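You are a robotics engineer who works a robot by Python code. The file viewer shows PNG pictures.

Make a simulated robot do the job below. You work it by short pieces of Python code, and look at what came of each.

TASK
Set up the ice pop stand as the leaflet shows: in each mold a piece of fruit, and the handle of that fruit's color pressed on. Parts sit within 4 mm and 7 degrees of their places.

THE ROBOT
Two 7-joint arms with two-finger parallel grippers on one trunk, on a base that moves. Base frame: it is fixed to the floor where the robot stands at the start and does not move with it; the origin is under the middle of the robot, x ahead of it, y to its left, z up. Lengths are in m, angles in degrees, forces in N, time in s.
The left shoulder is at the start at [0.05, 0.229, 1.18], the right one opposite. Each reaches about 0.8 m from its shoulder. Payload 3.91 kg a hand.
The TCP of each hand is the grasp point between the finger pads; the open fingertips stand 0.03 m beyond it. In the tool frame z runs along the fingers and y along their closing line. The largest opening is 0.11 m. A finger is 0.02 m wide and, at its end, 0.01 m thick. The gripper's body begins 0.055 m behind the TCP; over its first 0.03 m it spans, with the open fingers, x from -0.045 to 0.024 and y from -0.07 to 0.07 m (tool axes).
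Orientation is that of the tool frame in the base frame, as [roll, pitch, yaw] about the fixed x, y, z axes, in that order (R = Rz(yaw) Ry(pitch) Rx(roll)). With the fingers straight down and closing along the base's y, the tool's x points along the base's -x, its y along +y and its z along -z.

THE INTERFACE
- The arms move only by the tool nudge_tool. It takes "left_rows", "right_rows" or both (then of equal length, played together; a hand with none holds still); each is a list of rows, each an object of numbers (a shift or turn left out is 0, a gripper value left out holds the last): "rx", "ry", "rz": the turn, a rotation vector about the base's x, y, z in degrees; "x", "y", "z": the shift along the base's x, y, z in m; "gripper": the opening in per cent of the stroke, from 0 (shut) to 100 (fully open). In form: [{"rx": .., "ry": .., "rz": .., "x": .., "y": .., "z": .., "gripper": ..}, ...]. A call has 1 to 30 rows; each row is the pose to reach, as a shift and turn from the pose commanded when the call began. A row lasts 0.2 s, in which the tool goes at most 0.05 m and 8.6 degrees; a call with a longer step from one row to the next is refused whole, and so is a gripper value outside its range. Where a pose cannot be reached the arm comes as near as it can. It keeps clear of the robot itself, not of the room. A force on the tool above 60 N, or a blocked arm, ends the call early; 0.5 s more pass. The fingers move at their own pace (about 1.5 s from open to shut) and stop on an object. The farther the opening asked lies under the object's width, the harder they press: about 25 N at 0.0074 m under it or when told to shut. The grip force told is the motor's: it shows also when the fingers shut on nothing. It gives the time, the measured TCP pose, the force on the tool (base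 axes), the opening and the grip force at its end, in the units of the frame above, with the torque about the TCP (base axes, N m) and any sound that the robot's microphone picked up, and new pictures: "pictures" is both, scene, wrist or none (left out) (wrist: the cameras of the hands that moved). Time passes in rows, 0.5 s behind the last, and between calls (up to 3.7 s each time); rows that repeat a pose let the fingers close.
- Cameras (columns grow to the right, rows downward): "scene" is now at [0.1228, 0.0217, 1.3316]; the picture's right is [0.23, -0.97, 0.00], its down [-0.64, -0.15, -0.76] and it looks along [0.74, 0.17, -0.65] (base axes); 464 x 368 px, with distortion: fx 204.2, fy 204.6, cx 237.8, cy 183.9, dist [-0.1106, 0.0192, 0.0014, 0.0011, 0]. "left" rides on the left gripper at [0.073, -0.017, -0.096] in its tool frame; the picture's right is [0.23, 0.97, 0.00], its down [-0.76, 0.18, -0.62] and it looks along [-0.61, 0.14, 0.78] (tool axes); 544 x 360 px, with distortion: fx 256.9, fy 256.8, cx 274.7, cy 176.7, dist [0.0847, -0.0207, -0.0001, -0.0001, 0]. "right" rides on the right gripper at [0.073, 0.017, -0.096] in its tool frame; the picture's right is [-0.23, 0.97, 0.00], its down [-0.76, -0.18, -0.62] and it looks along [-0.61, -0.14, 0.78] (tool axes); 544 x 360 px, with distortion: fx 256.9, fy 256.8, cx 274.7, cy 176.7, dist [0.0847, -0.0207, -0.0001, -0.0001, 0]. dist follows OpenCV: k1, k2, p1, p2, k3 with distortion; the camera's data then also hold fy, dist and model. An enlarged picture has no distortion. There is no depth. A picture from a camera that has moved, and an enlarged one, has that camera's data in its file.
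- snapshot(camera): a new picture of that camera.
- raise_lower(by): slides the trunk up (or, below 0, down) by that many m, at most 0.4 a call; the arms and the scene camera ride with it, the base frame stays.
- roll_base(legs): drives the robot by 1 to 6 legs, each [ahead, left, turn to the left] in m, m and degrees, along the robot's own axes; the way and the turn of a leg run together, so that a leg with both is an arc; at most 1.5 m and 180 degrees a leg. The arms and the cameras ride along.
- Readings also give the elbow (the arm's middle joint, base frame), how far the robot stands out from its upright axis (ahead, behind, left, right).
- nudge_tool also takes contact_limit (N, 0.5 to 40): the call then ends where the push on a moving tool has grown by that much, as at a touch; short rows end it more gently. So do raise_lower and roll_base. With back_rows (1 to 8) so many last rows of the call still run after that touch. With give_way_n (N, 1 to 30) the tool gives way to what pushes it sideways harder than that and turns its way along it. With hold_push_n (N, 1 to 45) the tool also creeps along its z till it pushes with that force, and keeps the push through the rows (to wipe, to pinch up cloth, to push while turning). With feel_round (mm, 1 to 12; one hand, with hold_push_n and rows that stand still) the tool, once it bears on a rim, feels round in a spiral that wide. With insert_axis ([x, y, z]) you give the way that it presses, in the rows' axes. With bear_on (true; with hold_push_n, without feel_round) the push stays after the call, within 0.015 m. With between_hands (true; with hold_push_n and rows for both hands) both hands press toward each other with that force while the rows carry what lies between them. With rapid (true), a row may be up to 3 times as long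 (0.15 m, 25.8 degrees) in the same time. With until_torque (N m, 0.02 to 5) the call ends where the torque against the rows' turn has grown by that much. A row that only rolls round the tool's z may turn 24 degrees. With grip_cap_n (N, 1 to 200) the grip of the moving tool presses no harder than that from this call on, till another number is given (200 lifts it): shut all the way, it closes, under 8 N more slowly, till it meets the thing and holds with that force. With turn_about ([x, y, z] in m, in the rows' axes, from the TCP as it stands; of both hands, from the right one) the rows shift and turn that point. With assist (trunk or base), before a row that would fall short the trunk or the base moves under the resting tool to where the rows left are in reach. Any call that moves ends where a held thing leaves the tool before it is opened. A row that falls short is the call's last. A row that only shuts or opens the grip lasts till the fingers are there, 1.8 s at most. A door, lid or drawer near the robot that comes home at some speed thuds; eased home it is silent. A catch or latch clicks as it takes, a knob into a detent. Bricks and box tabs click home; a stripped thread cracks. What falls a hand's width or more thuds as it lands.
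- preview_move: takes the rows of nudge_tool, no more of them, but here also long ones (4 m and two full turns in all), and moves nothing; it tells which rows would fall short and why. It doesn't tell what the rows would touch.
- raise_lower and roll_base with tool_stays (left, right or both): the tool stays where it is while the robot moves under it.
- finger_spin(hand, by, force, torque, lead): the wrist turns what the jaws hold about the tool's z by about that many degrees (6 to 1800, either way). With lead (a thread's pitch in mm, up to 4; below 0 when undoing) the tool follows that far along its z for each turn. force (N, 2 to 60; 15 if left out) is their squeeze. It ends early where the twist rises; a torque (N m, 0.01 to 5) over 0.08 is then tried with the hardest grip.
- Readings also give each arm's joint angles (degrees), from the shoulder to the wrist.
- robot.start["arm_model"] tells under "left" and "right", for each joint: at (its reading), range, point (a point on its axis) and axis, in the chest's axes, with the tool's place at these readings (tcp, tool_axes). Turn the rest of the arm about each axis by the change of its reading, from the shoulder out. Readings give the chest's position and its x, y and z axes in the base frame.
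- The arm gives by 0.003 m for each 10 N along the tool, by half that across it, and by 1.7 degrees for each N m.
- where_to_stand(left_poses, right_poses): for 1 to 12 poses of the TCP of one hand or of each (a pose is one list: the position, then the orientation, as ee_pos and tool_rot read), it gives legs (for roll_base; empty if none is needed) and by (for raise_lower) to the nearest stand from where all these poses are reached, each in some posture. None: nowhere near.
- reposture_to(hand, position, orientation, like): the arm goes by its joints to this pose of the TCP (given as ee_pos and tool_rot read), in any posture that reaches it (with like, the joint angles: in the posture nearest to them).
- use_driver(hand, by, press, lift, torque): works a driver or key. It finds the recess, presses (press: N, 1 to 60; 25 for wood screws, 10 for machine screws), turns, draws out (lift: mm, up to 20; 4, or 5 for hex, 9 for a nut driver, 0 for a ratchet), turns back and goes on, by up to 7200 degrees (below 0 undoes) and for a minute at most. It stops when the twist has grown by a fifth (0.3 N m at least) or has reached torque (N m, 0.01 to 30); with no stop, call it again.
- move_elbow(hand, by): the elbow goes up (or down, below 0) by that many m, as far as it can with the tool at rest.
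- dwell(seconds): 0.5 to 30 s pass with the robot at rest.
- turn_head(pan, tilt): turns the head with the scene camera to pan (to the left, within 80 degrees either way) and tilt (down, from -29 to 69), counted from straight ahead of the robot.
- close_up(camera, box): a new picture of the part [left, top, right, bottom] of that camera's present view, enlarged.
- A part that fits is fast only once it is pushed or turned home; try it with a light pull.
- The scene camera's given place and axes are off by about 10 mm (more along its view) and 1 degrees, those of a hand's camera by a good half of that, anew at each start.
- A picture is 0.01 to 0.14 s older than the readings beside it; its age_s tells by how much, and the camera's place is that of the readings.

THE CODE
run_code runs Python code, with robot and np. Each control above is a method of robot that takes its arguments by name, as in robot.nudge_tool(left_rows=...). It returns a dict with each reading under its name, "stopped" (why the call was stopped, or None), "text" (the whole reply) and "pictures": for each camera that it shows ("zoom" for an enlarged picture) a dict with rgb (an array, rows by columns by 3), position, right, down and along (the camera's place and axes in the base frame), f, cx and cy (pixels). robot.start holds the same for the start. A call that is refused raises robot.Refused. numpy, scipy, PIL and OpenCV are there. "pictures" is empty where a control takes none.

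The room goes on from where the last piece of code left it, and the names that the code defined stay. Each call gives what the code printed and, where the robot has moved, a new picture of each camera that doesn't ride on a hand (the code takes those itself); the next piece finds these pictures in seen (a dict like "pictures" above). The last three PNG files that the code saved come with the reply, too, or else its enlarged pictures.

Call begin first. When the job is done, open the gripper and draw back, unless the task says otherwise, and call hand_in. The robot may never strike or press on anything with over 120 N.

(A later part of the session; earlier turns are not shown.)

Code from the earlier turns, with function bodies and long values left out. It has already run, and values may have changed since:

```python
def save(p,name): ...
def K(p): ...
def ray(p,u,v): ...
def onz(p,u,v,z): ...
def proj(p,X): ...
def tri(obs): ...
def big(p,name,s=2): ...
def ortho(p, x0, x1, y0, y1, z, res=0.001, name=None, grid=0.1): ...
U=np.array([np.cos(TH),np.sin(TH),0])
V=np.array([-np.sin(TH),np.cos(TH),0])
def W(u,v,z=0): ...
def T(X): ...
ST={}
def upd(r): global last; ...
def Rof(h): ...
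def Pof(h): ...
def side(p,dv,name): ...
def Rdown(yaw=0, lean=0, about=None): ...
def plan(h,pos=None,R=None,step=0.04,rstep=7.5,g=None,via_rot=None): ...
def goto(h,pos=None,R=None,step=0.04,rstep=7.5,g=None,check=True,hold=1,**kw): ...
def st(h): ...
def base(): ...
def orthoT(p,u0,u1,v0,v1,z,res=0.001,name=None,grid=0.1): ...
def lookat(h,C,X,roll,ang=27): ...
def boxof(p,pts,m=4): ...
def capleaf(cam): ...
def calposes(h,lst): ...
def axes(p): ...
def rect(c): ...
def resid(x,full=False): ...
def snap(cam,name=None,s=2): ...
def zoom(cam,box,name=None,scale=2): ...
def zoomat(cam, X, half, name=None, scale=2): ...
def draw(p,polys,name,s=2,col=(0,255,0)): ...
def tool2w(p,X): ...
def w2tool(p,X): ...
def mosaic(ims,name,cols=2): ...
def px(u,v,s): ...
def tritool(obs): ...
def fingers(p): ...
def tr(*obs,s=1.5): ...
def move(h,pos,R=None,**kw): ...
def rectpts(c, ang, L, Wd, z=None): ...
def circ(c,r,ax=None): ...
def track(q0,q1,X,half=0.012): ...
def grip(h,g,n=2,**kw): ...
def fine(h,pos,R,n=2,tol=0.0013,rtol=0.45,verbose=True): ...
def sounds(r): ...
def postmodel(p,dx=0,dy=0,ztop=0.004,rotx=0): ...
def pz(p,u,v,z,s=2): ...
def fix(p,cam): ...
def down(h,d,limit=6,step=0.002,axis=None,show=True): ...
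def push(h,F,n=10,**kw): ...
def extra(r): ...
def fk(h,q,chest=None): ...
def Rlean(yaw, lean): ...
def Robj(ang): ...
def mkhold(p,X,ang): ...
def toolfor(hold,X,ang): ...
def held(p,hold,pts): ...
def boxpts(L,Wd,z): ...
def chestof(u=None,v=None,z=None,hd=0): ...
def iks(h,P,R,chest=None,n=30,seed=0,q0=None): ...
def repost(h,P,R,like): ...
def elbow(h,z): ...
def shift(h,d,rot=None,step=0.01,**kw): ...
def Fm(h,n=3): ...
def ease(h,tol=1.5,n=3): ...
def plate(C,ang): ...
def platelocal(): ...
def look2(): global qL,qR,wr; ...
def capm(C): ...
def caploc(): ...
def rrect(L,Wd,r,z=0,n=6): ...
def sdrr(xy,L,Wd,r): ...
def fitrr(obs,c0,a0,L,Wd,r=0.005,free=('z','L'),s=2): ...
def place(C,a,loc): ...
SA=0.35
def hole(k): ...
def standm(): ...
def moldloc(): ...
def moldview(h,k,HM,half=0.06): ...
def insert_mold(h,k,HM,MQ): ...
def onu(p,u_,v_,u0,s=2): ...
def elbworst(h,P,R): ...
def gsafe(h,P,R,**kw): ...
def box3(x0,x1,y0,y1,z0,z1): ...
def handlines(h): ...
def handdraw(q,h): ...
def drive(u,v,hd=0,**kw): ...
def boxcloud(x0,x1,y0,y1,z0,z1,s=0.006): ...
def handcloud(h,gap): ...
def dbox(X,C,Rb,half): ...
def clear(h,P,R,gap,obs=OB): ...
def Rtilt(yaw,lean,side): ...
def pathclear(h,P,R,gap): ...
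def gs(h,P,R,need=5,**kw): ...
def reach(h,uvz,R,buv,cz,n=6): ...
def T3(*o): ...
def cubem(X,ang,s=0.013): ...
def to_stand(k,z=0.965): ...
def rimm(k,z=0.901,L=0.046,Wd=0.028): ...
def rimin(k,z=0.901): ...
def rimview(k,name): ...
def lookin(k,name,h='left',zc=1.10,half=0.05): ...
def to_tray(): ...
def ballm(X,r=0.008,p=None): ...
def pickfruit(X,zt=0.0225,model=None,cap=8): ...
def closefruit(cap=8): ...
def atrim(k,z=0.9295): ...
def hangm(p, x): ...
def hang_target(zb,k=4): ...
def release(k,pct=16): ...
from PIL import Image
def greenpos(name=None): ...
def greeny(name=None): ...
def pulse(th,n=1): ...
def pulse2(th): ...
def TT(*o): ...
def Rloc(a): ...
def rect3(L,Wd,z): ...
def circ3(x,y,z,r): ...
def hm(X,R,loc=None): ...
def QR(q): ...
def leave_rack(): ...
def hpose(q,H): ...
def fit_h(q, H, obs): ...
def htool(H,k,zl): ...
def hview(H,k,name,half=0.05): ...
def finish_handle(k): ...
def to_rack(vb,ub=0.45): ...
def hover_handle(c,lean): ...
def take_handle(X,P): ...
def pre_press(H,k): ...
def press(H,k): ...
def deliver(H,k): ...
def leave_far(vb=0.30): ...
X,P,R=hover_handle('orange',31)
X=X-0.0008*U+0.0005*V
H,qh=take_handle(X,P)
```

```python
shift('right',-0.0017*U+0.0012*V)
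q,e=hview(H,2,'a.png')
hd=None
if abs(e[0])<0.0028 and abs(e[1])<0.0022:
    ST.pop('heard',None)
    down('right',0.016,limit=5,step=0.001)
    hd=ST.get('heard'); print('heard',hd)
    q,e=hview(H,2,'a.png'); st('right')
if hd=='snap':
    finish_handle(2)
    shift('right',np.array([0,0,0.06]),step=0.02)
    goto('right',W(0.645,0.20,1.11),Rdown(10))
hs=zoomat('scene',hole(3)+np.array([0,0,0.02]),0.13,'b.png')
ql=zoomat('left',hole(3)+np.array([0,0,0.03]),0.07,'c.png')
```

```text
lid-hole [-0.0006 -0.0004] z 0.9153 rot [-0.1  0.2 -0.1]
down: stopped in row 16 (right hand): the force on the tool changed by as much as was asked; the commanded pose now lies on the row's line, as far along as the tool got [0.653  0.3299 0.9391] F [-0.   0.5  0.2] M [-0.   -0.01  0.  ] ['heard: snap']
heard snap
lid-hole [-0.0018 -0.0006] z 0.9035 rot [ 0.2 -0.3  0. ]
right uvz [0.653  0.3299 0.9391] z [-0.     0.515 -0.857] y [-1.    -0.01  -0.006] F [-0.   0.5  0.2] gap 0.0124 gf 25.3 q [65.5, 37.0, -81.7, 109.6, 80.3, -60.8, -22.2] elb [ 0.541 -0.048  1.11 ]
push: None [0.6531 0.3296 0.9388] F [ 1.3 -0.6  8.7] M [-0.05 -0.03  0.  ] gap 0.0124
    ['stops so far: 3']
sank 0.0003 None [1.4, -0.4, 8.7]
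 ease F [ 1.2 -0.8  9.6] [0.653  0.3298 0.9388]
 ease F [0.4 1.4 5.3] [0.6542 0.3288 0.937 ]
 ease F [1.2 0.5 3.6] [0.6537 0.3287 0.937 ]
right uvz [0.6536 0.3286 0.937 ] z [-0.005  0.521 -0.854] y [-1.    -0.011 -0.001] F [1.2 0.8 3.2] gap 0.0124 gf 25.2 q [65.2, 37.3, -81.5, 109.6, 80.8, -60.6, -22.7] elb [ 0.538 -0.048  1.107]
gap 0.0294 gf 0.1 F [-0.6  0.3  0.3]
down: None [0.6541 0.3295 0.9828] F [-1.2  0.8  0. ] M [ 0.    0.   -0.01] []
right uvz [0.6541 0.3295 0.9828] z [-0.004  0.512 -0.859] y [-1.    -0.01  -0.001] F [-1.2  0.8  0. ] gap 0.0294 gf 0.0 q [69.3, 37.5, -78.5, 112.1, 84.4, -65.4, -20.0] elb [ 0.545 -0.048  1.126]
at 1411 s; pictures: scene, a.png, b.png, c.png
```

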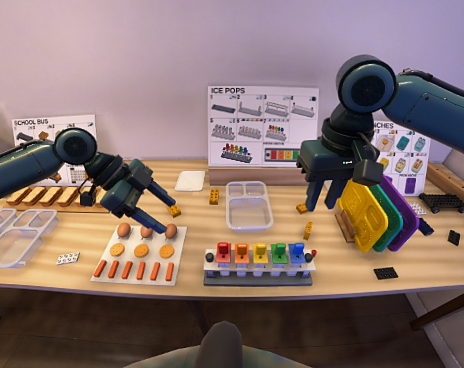

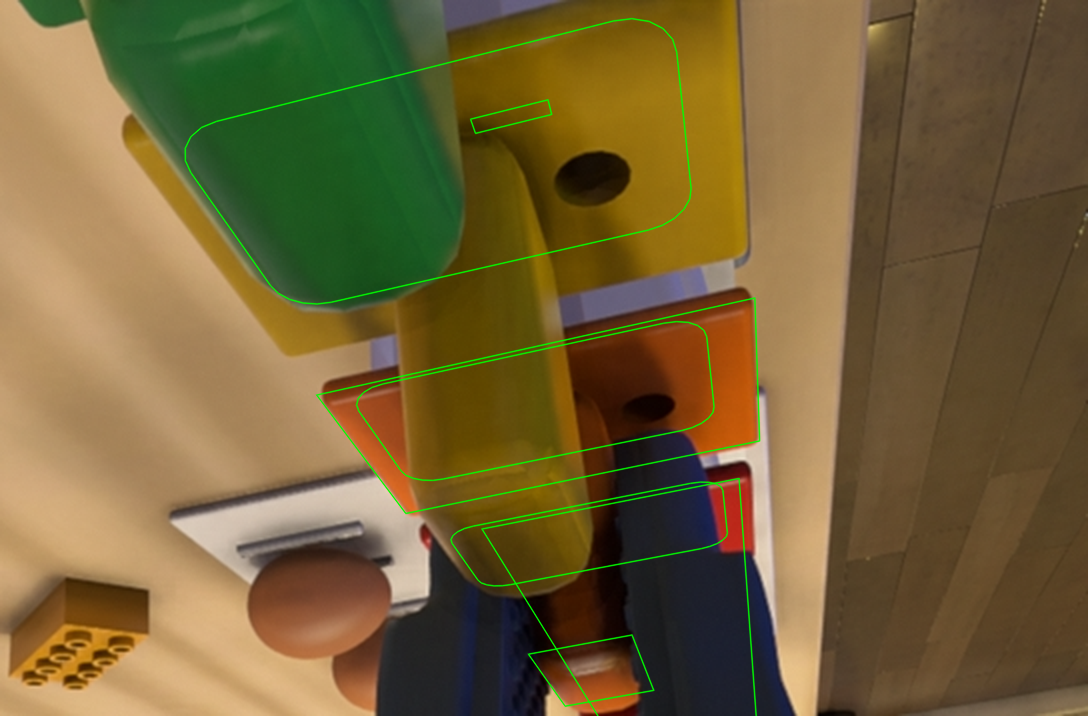

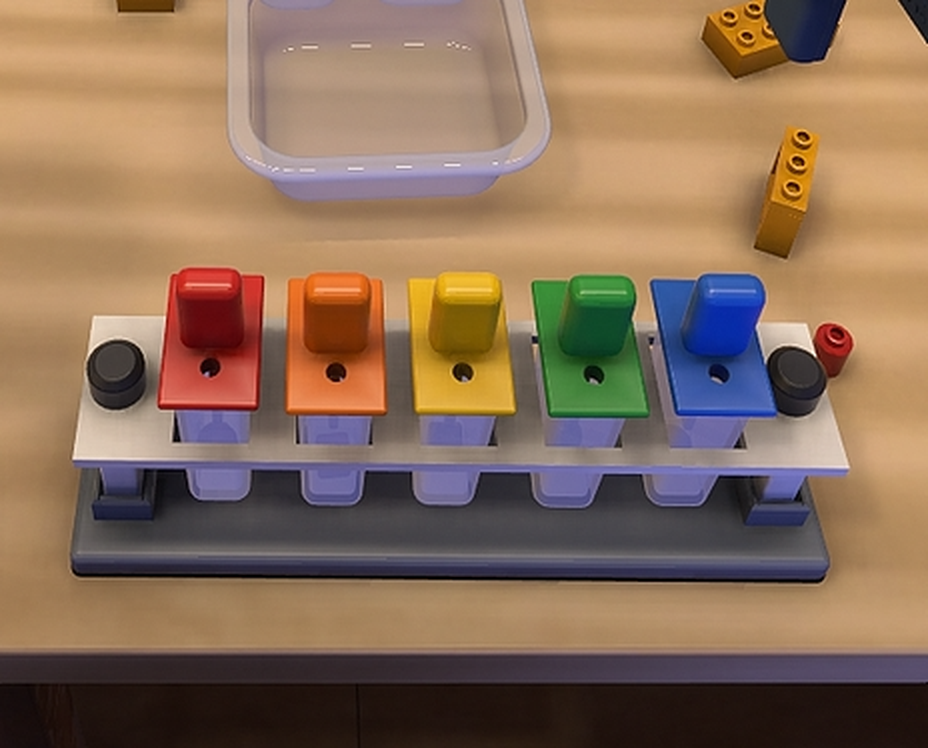

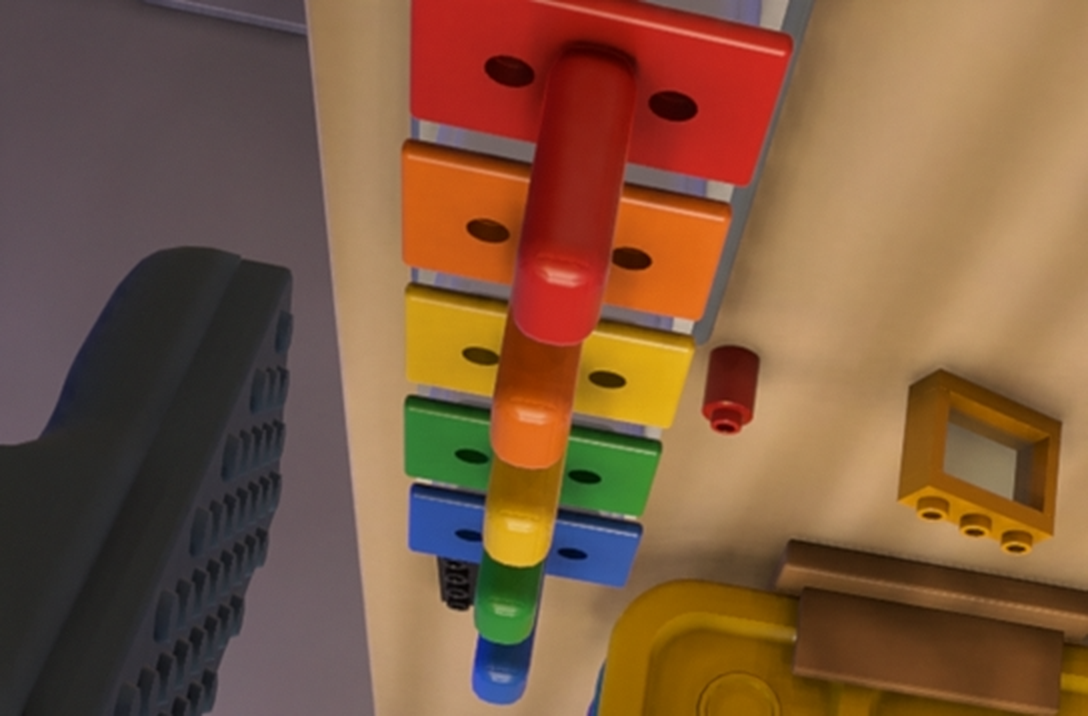

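```python
goto('left',W(0.65,0.58,1.12),Rdown(-45))
grip('left',100); grip('right',100)
goto('right',W(0.655,0.29,1.04),Rlean(0,-12))
qt=zoomat('right',hole(3)+np.array([0,0,0.02]),0.125)
ms=sum([hm(hole(k)*np.array([1,1,0])+np.array([0,0,0.903]),Rloc(SA))[:2] for k in range(1,6)],[])
draw(qt,ms+[np.array(a) for a in standm()][:1],'a.png')
goto('right',W(0.65,0.27,1.10),Rdown(0))
drive(0.03,0.36,0)
goto('right',W(0.52,0.28,0.98),Rlean(0,30))
goto('right',W(0.52,0.28,0.865),Rlean(0,48))
st('right')
qf=zoomat('right',hole(3)-np.array([0,0,0.01]),0.15,'b.png')
```

```text
err [0.0035 0.0009 0.0016]
gap 0.1103 gf 0.1 F [-0.5 -0.   0.1]
gap 0.1098 gf 0.1 F [0.5 0.1 0.2]
err [-0.0002 -0.0022 -0.0029]
base uv [0.0278 0.3584] hd 0.1 chest z 1.22 out [0.458, 0.295, 0.537, 0.431]
err [0.0019 0.0017 0.0023]
err [-0.0018  0.0006 -0.0033]
right uvz [0.5182 0.2806 0.8617] z [ 0.743  0.006 -0.669] y [-0.006  1.     0.002] F [ 0.7 -0.2  0.5] gap 0.1098 gf 0.1 q [65.9, 27.6, -106.3, 104.0, 10.3, -72.9, 101.5] elb [0.335 0.003 1.101]
at 1423 s; pictures: scene, a.png, b.png
```

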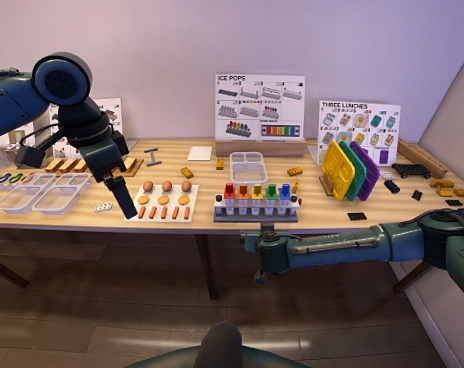

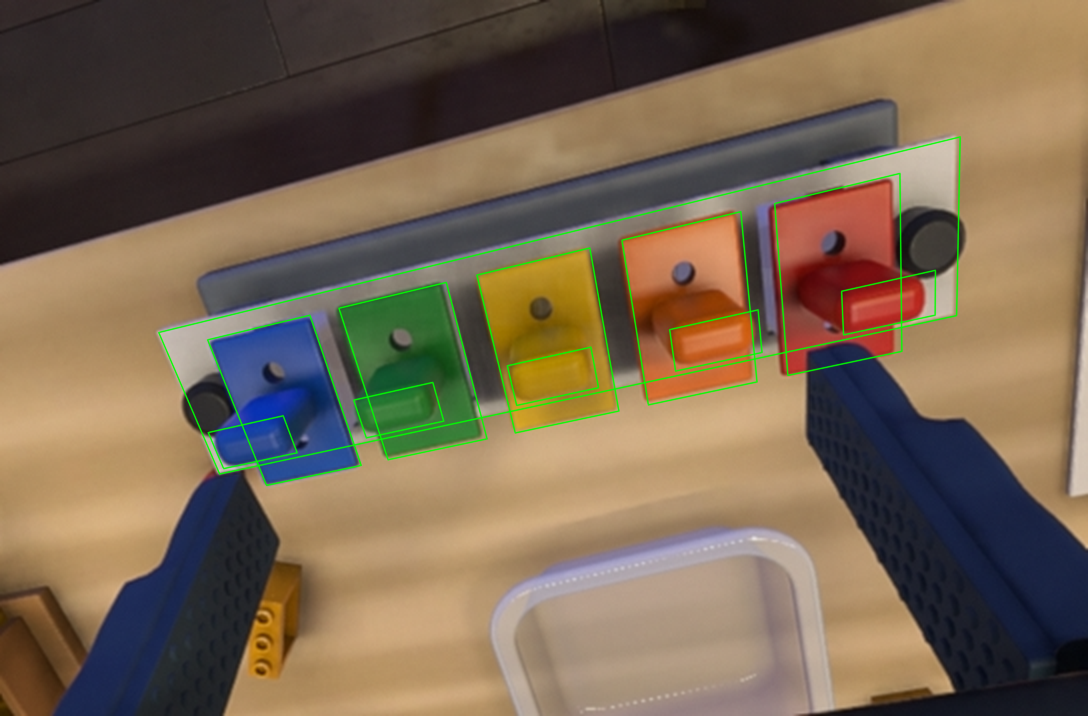

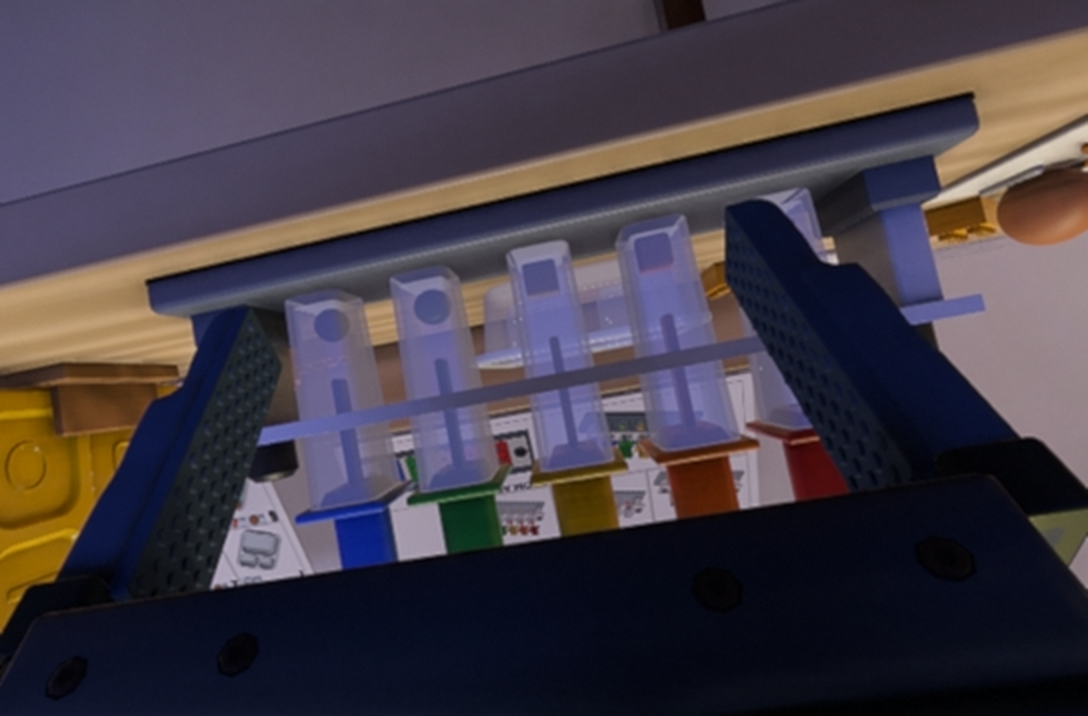

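```python
goto('right',W(0.50,0.28,0.90),Rlean(0,62))
st('right')
def upr(q,name):
    Image.fromarray(q['rgb'][::-1,::-1]).resize((1360,895),Image.LANCZOS).save(name)
qf=zoomat('right',hole(3)-np.array([0,0,0.005]),0.15); upr(qf,'a.png')
qf1=zoomat('right',hole(1)+0.015*V-np.array([0,0,0.012]),0.06); upr(qf1,'b.png')
qf2=zoomat('right',hole(5)-0.015*V-np.array([0,0,0.012]),0.06); upr(qf2,'c.png')
```

```text
err [ 0.0018 -0.0024  0.0022]
right uvz [0.5018 0.2776 0.9022] z [ 0.882 -0.009 -0.471] y [ 0.008  1.    -0.003] F [ 0.   0.2 -0.5] gap 0.1098 gf 0.0 q [65.4, 28.8, -109.4, 112.2, -5.7, -84.2, 107.7] elb [ 0.332 -0.001  1.097]
at 1424 s; pictures: scene, a.png, b.png, c.png
```

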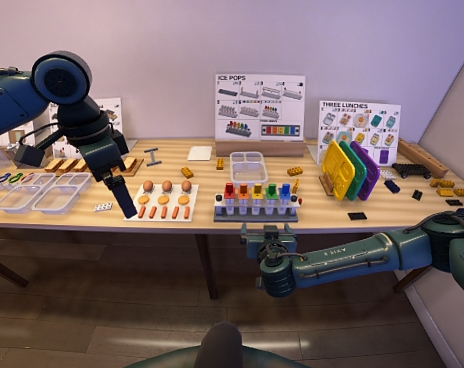

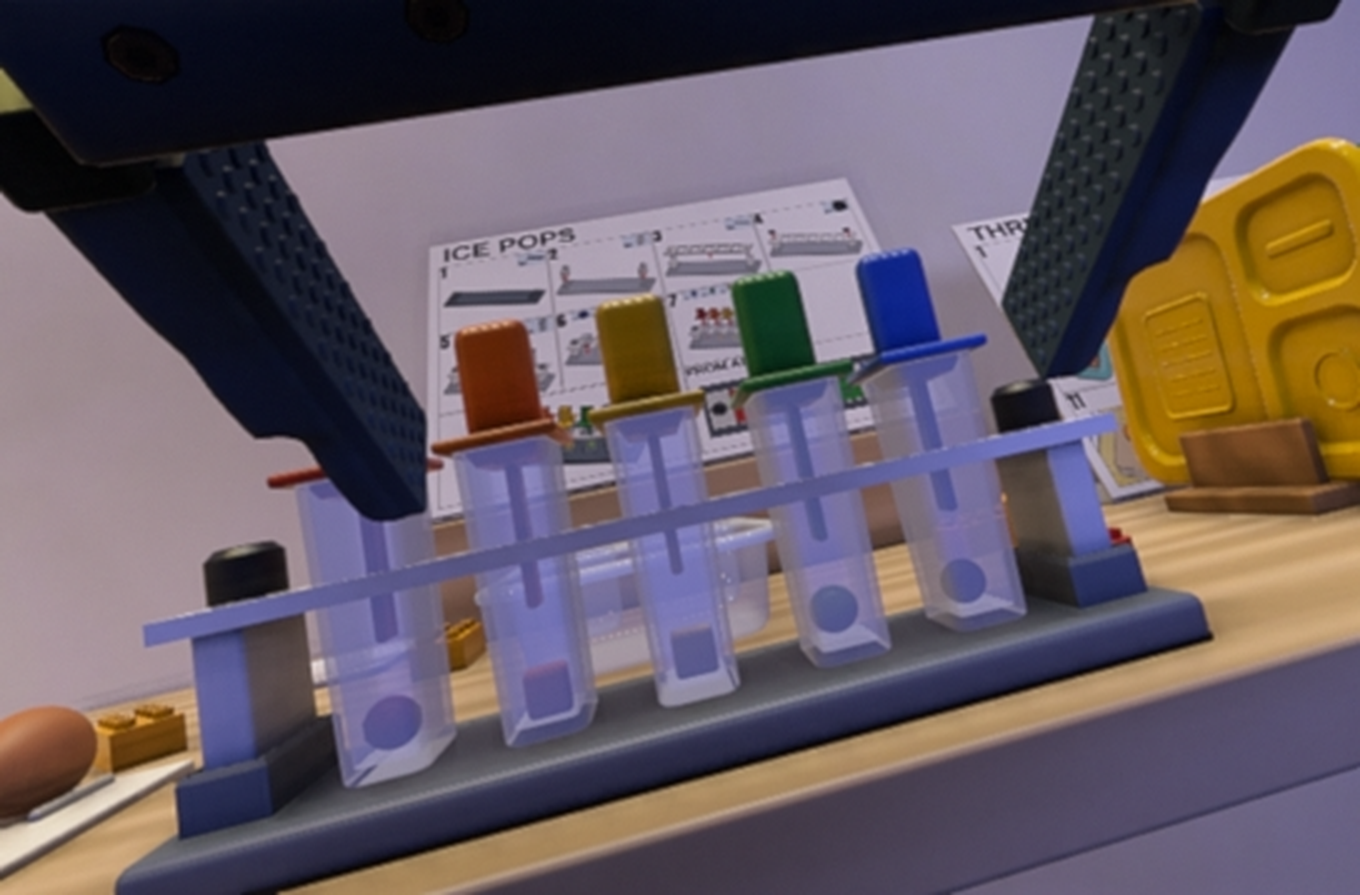

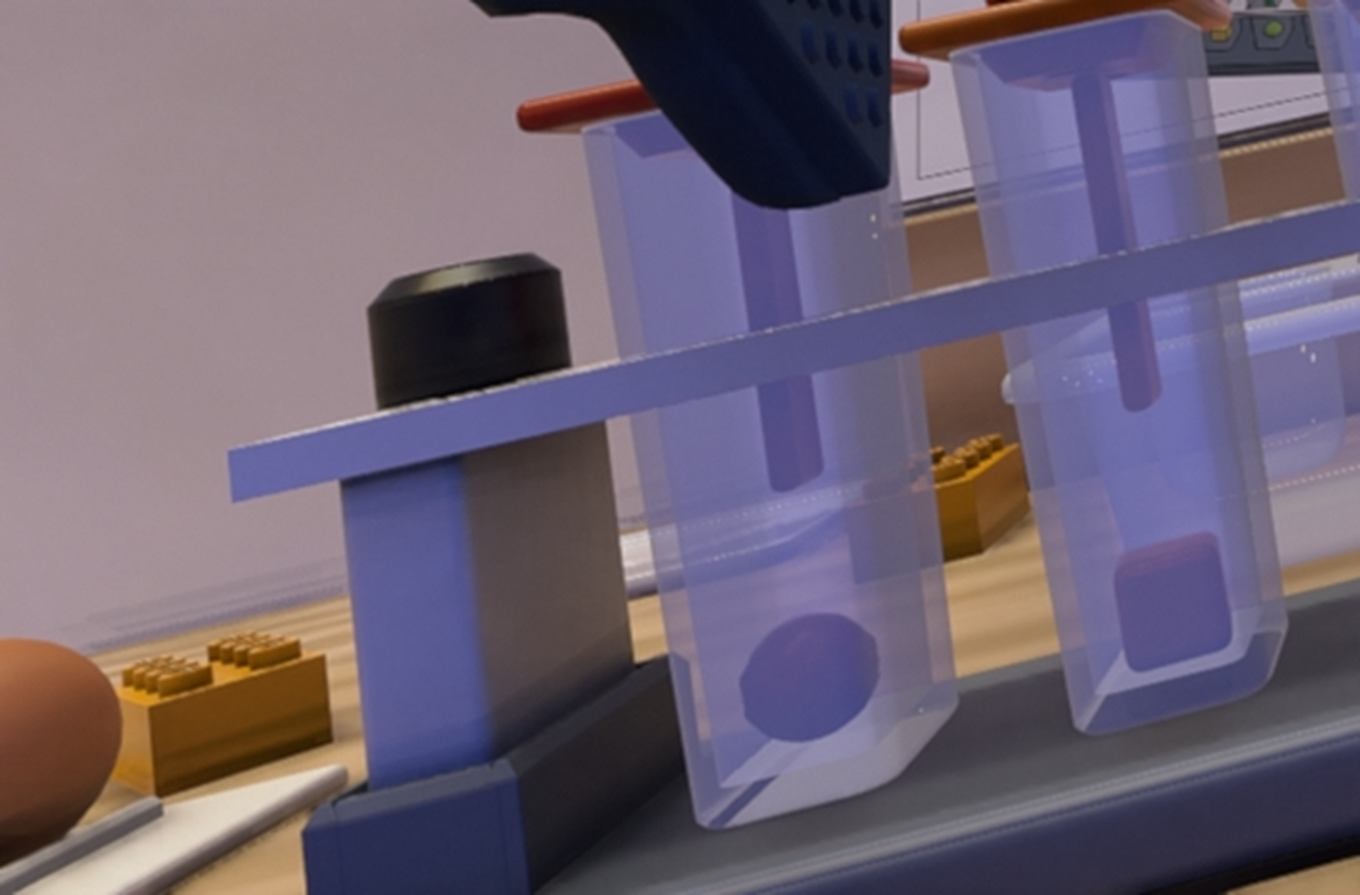

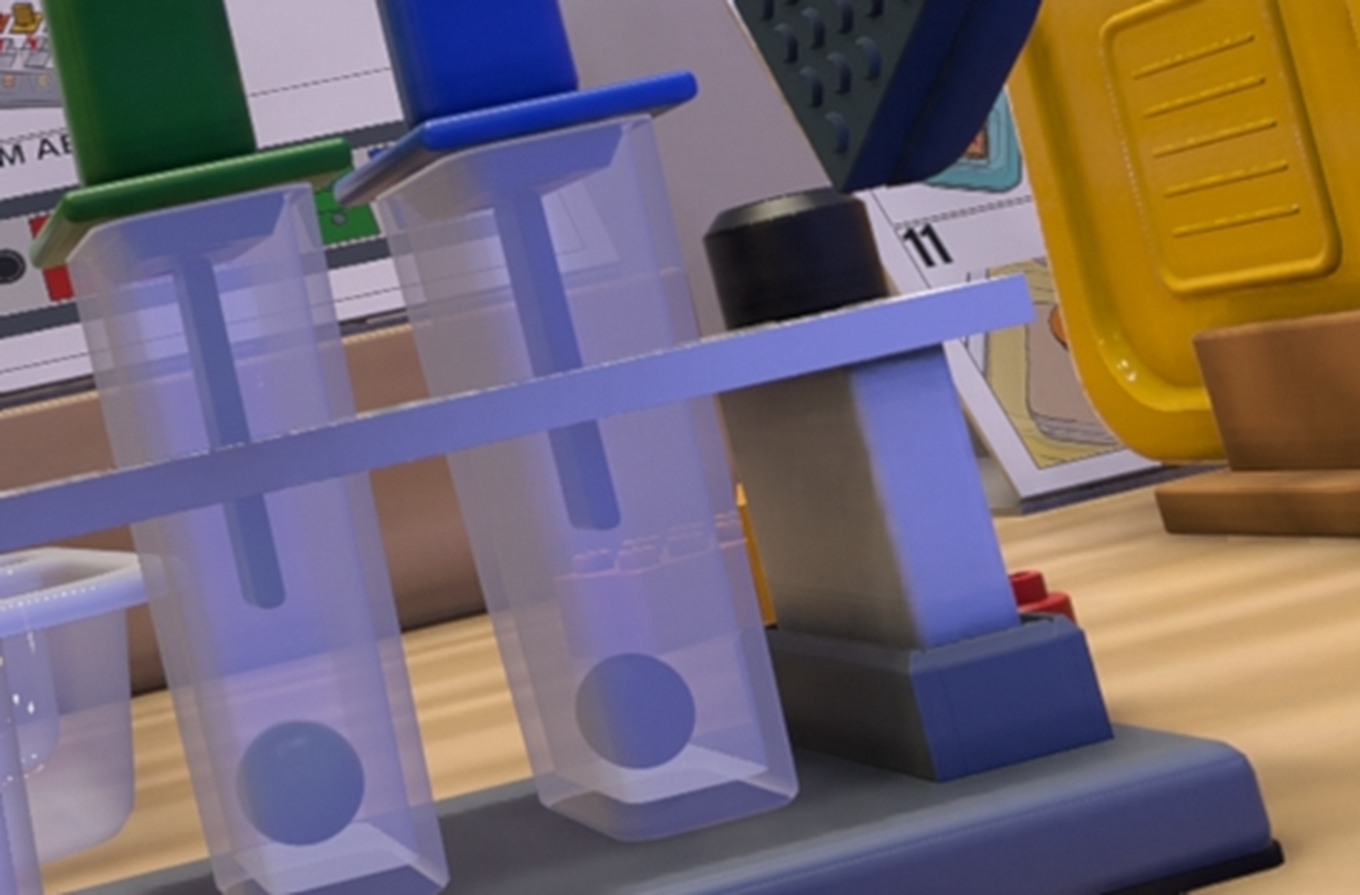

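```python
goto('right',W(0.46,0.25,0.98),Rlean(0,30))
goto('right',W(0.42,0.16,1.05),Rdown(0))
upd(robot.turn_head(pan=-5,tilt=30))
r=robot.dwell(seconds=2); upd(r)
st('right');st('left');base()
snap('scene','a.png')
zoomat('scene',hole(3)+np.array([0,0,0.01]),0.15,'b.png');
```

```text
right uvz [0.4204 0.159  1.0483] z [-0.005  0.005 -1.   ] y [0.002 1.    0.005] F [ 0.5  0.6 -0.2] gap 0.1098 gf 0.1 q [89.4, 53.0, -85.9, 119.0, 91.9, -93.3, 66.1] elb [ 0.282 -0.106  1.218]
left uvz [0.4292 0.5854 1.1214] z [ 0.001  0.001 -1.   ] y [0.707 0.707 0.002] F [-0.6 -0.2  0.1] gap 0.1103 gf 0.1 q [94.7, 55.0, -77.8, 114.6, 99.2, -103.4, 15.9] elb [0.271 0.83  1.239]
base uv [0.028  0.3589] hd 0.0 chest z 1.2214 out [0.459, 0.295, 0.537, 0.525]
at 1430 s; pictures: scene, a.png, b.png
```

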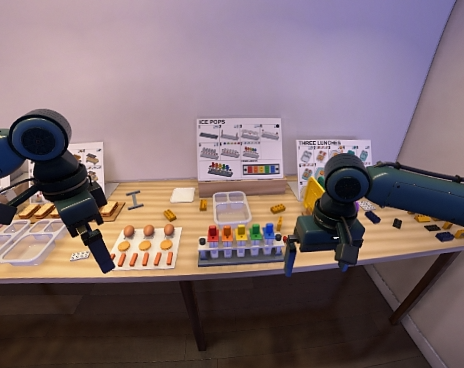

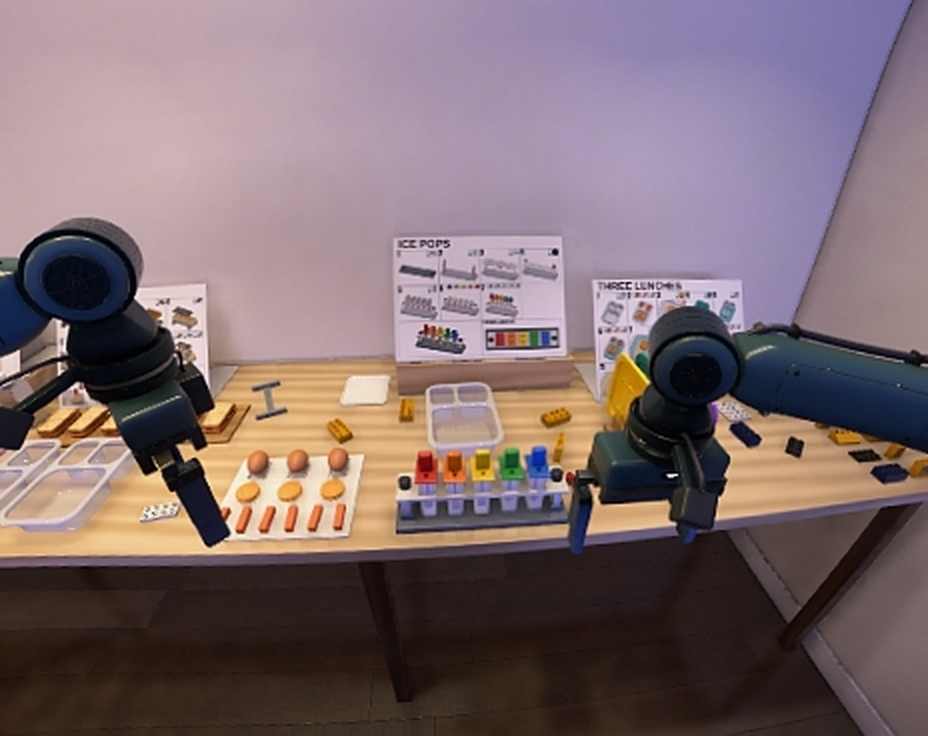

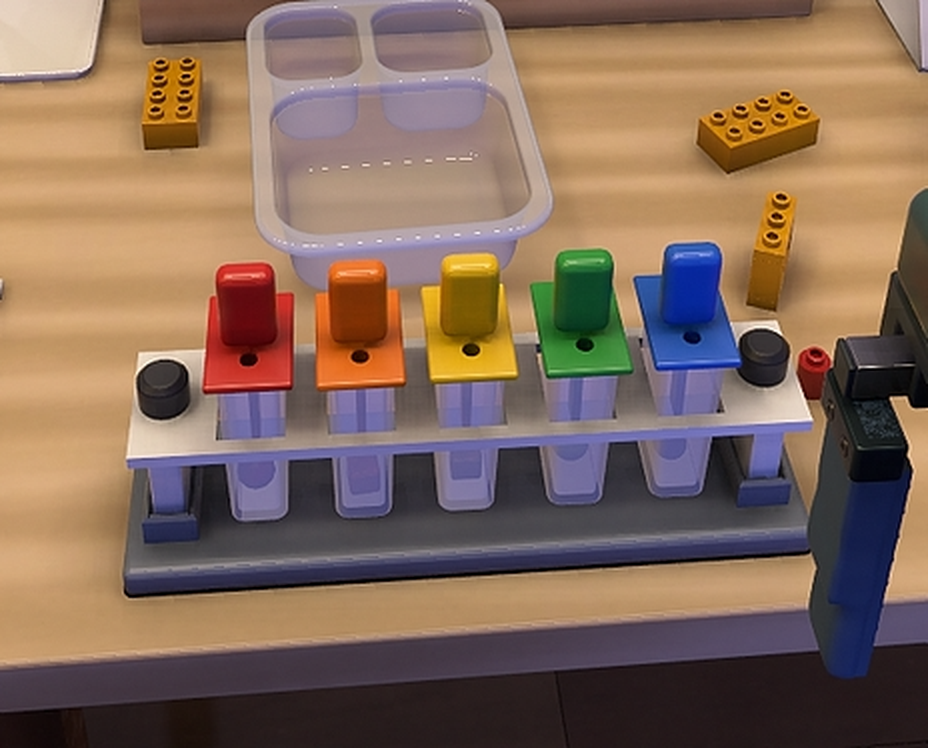

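Request:
hand_in()

```text
Handed in.
```

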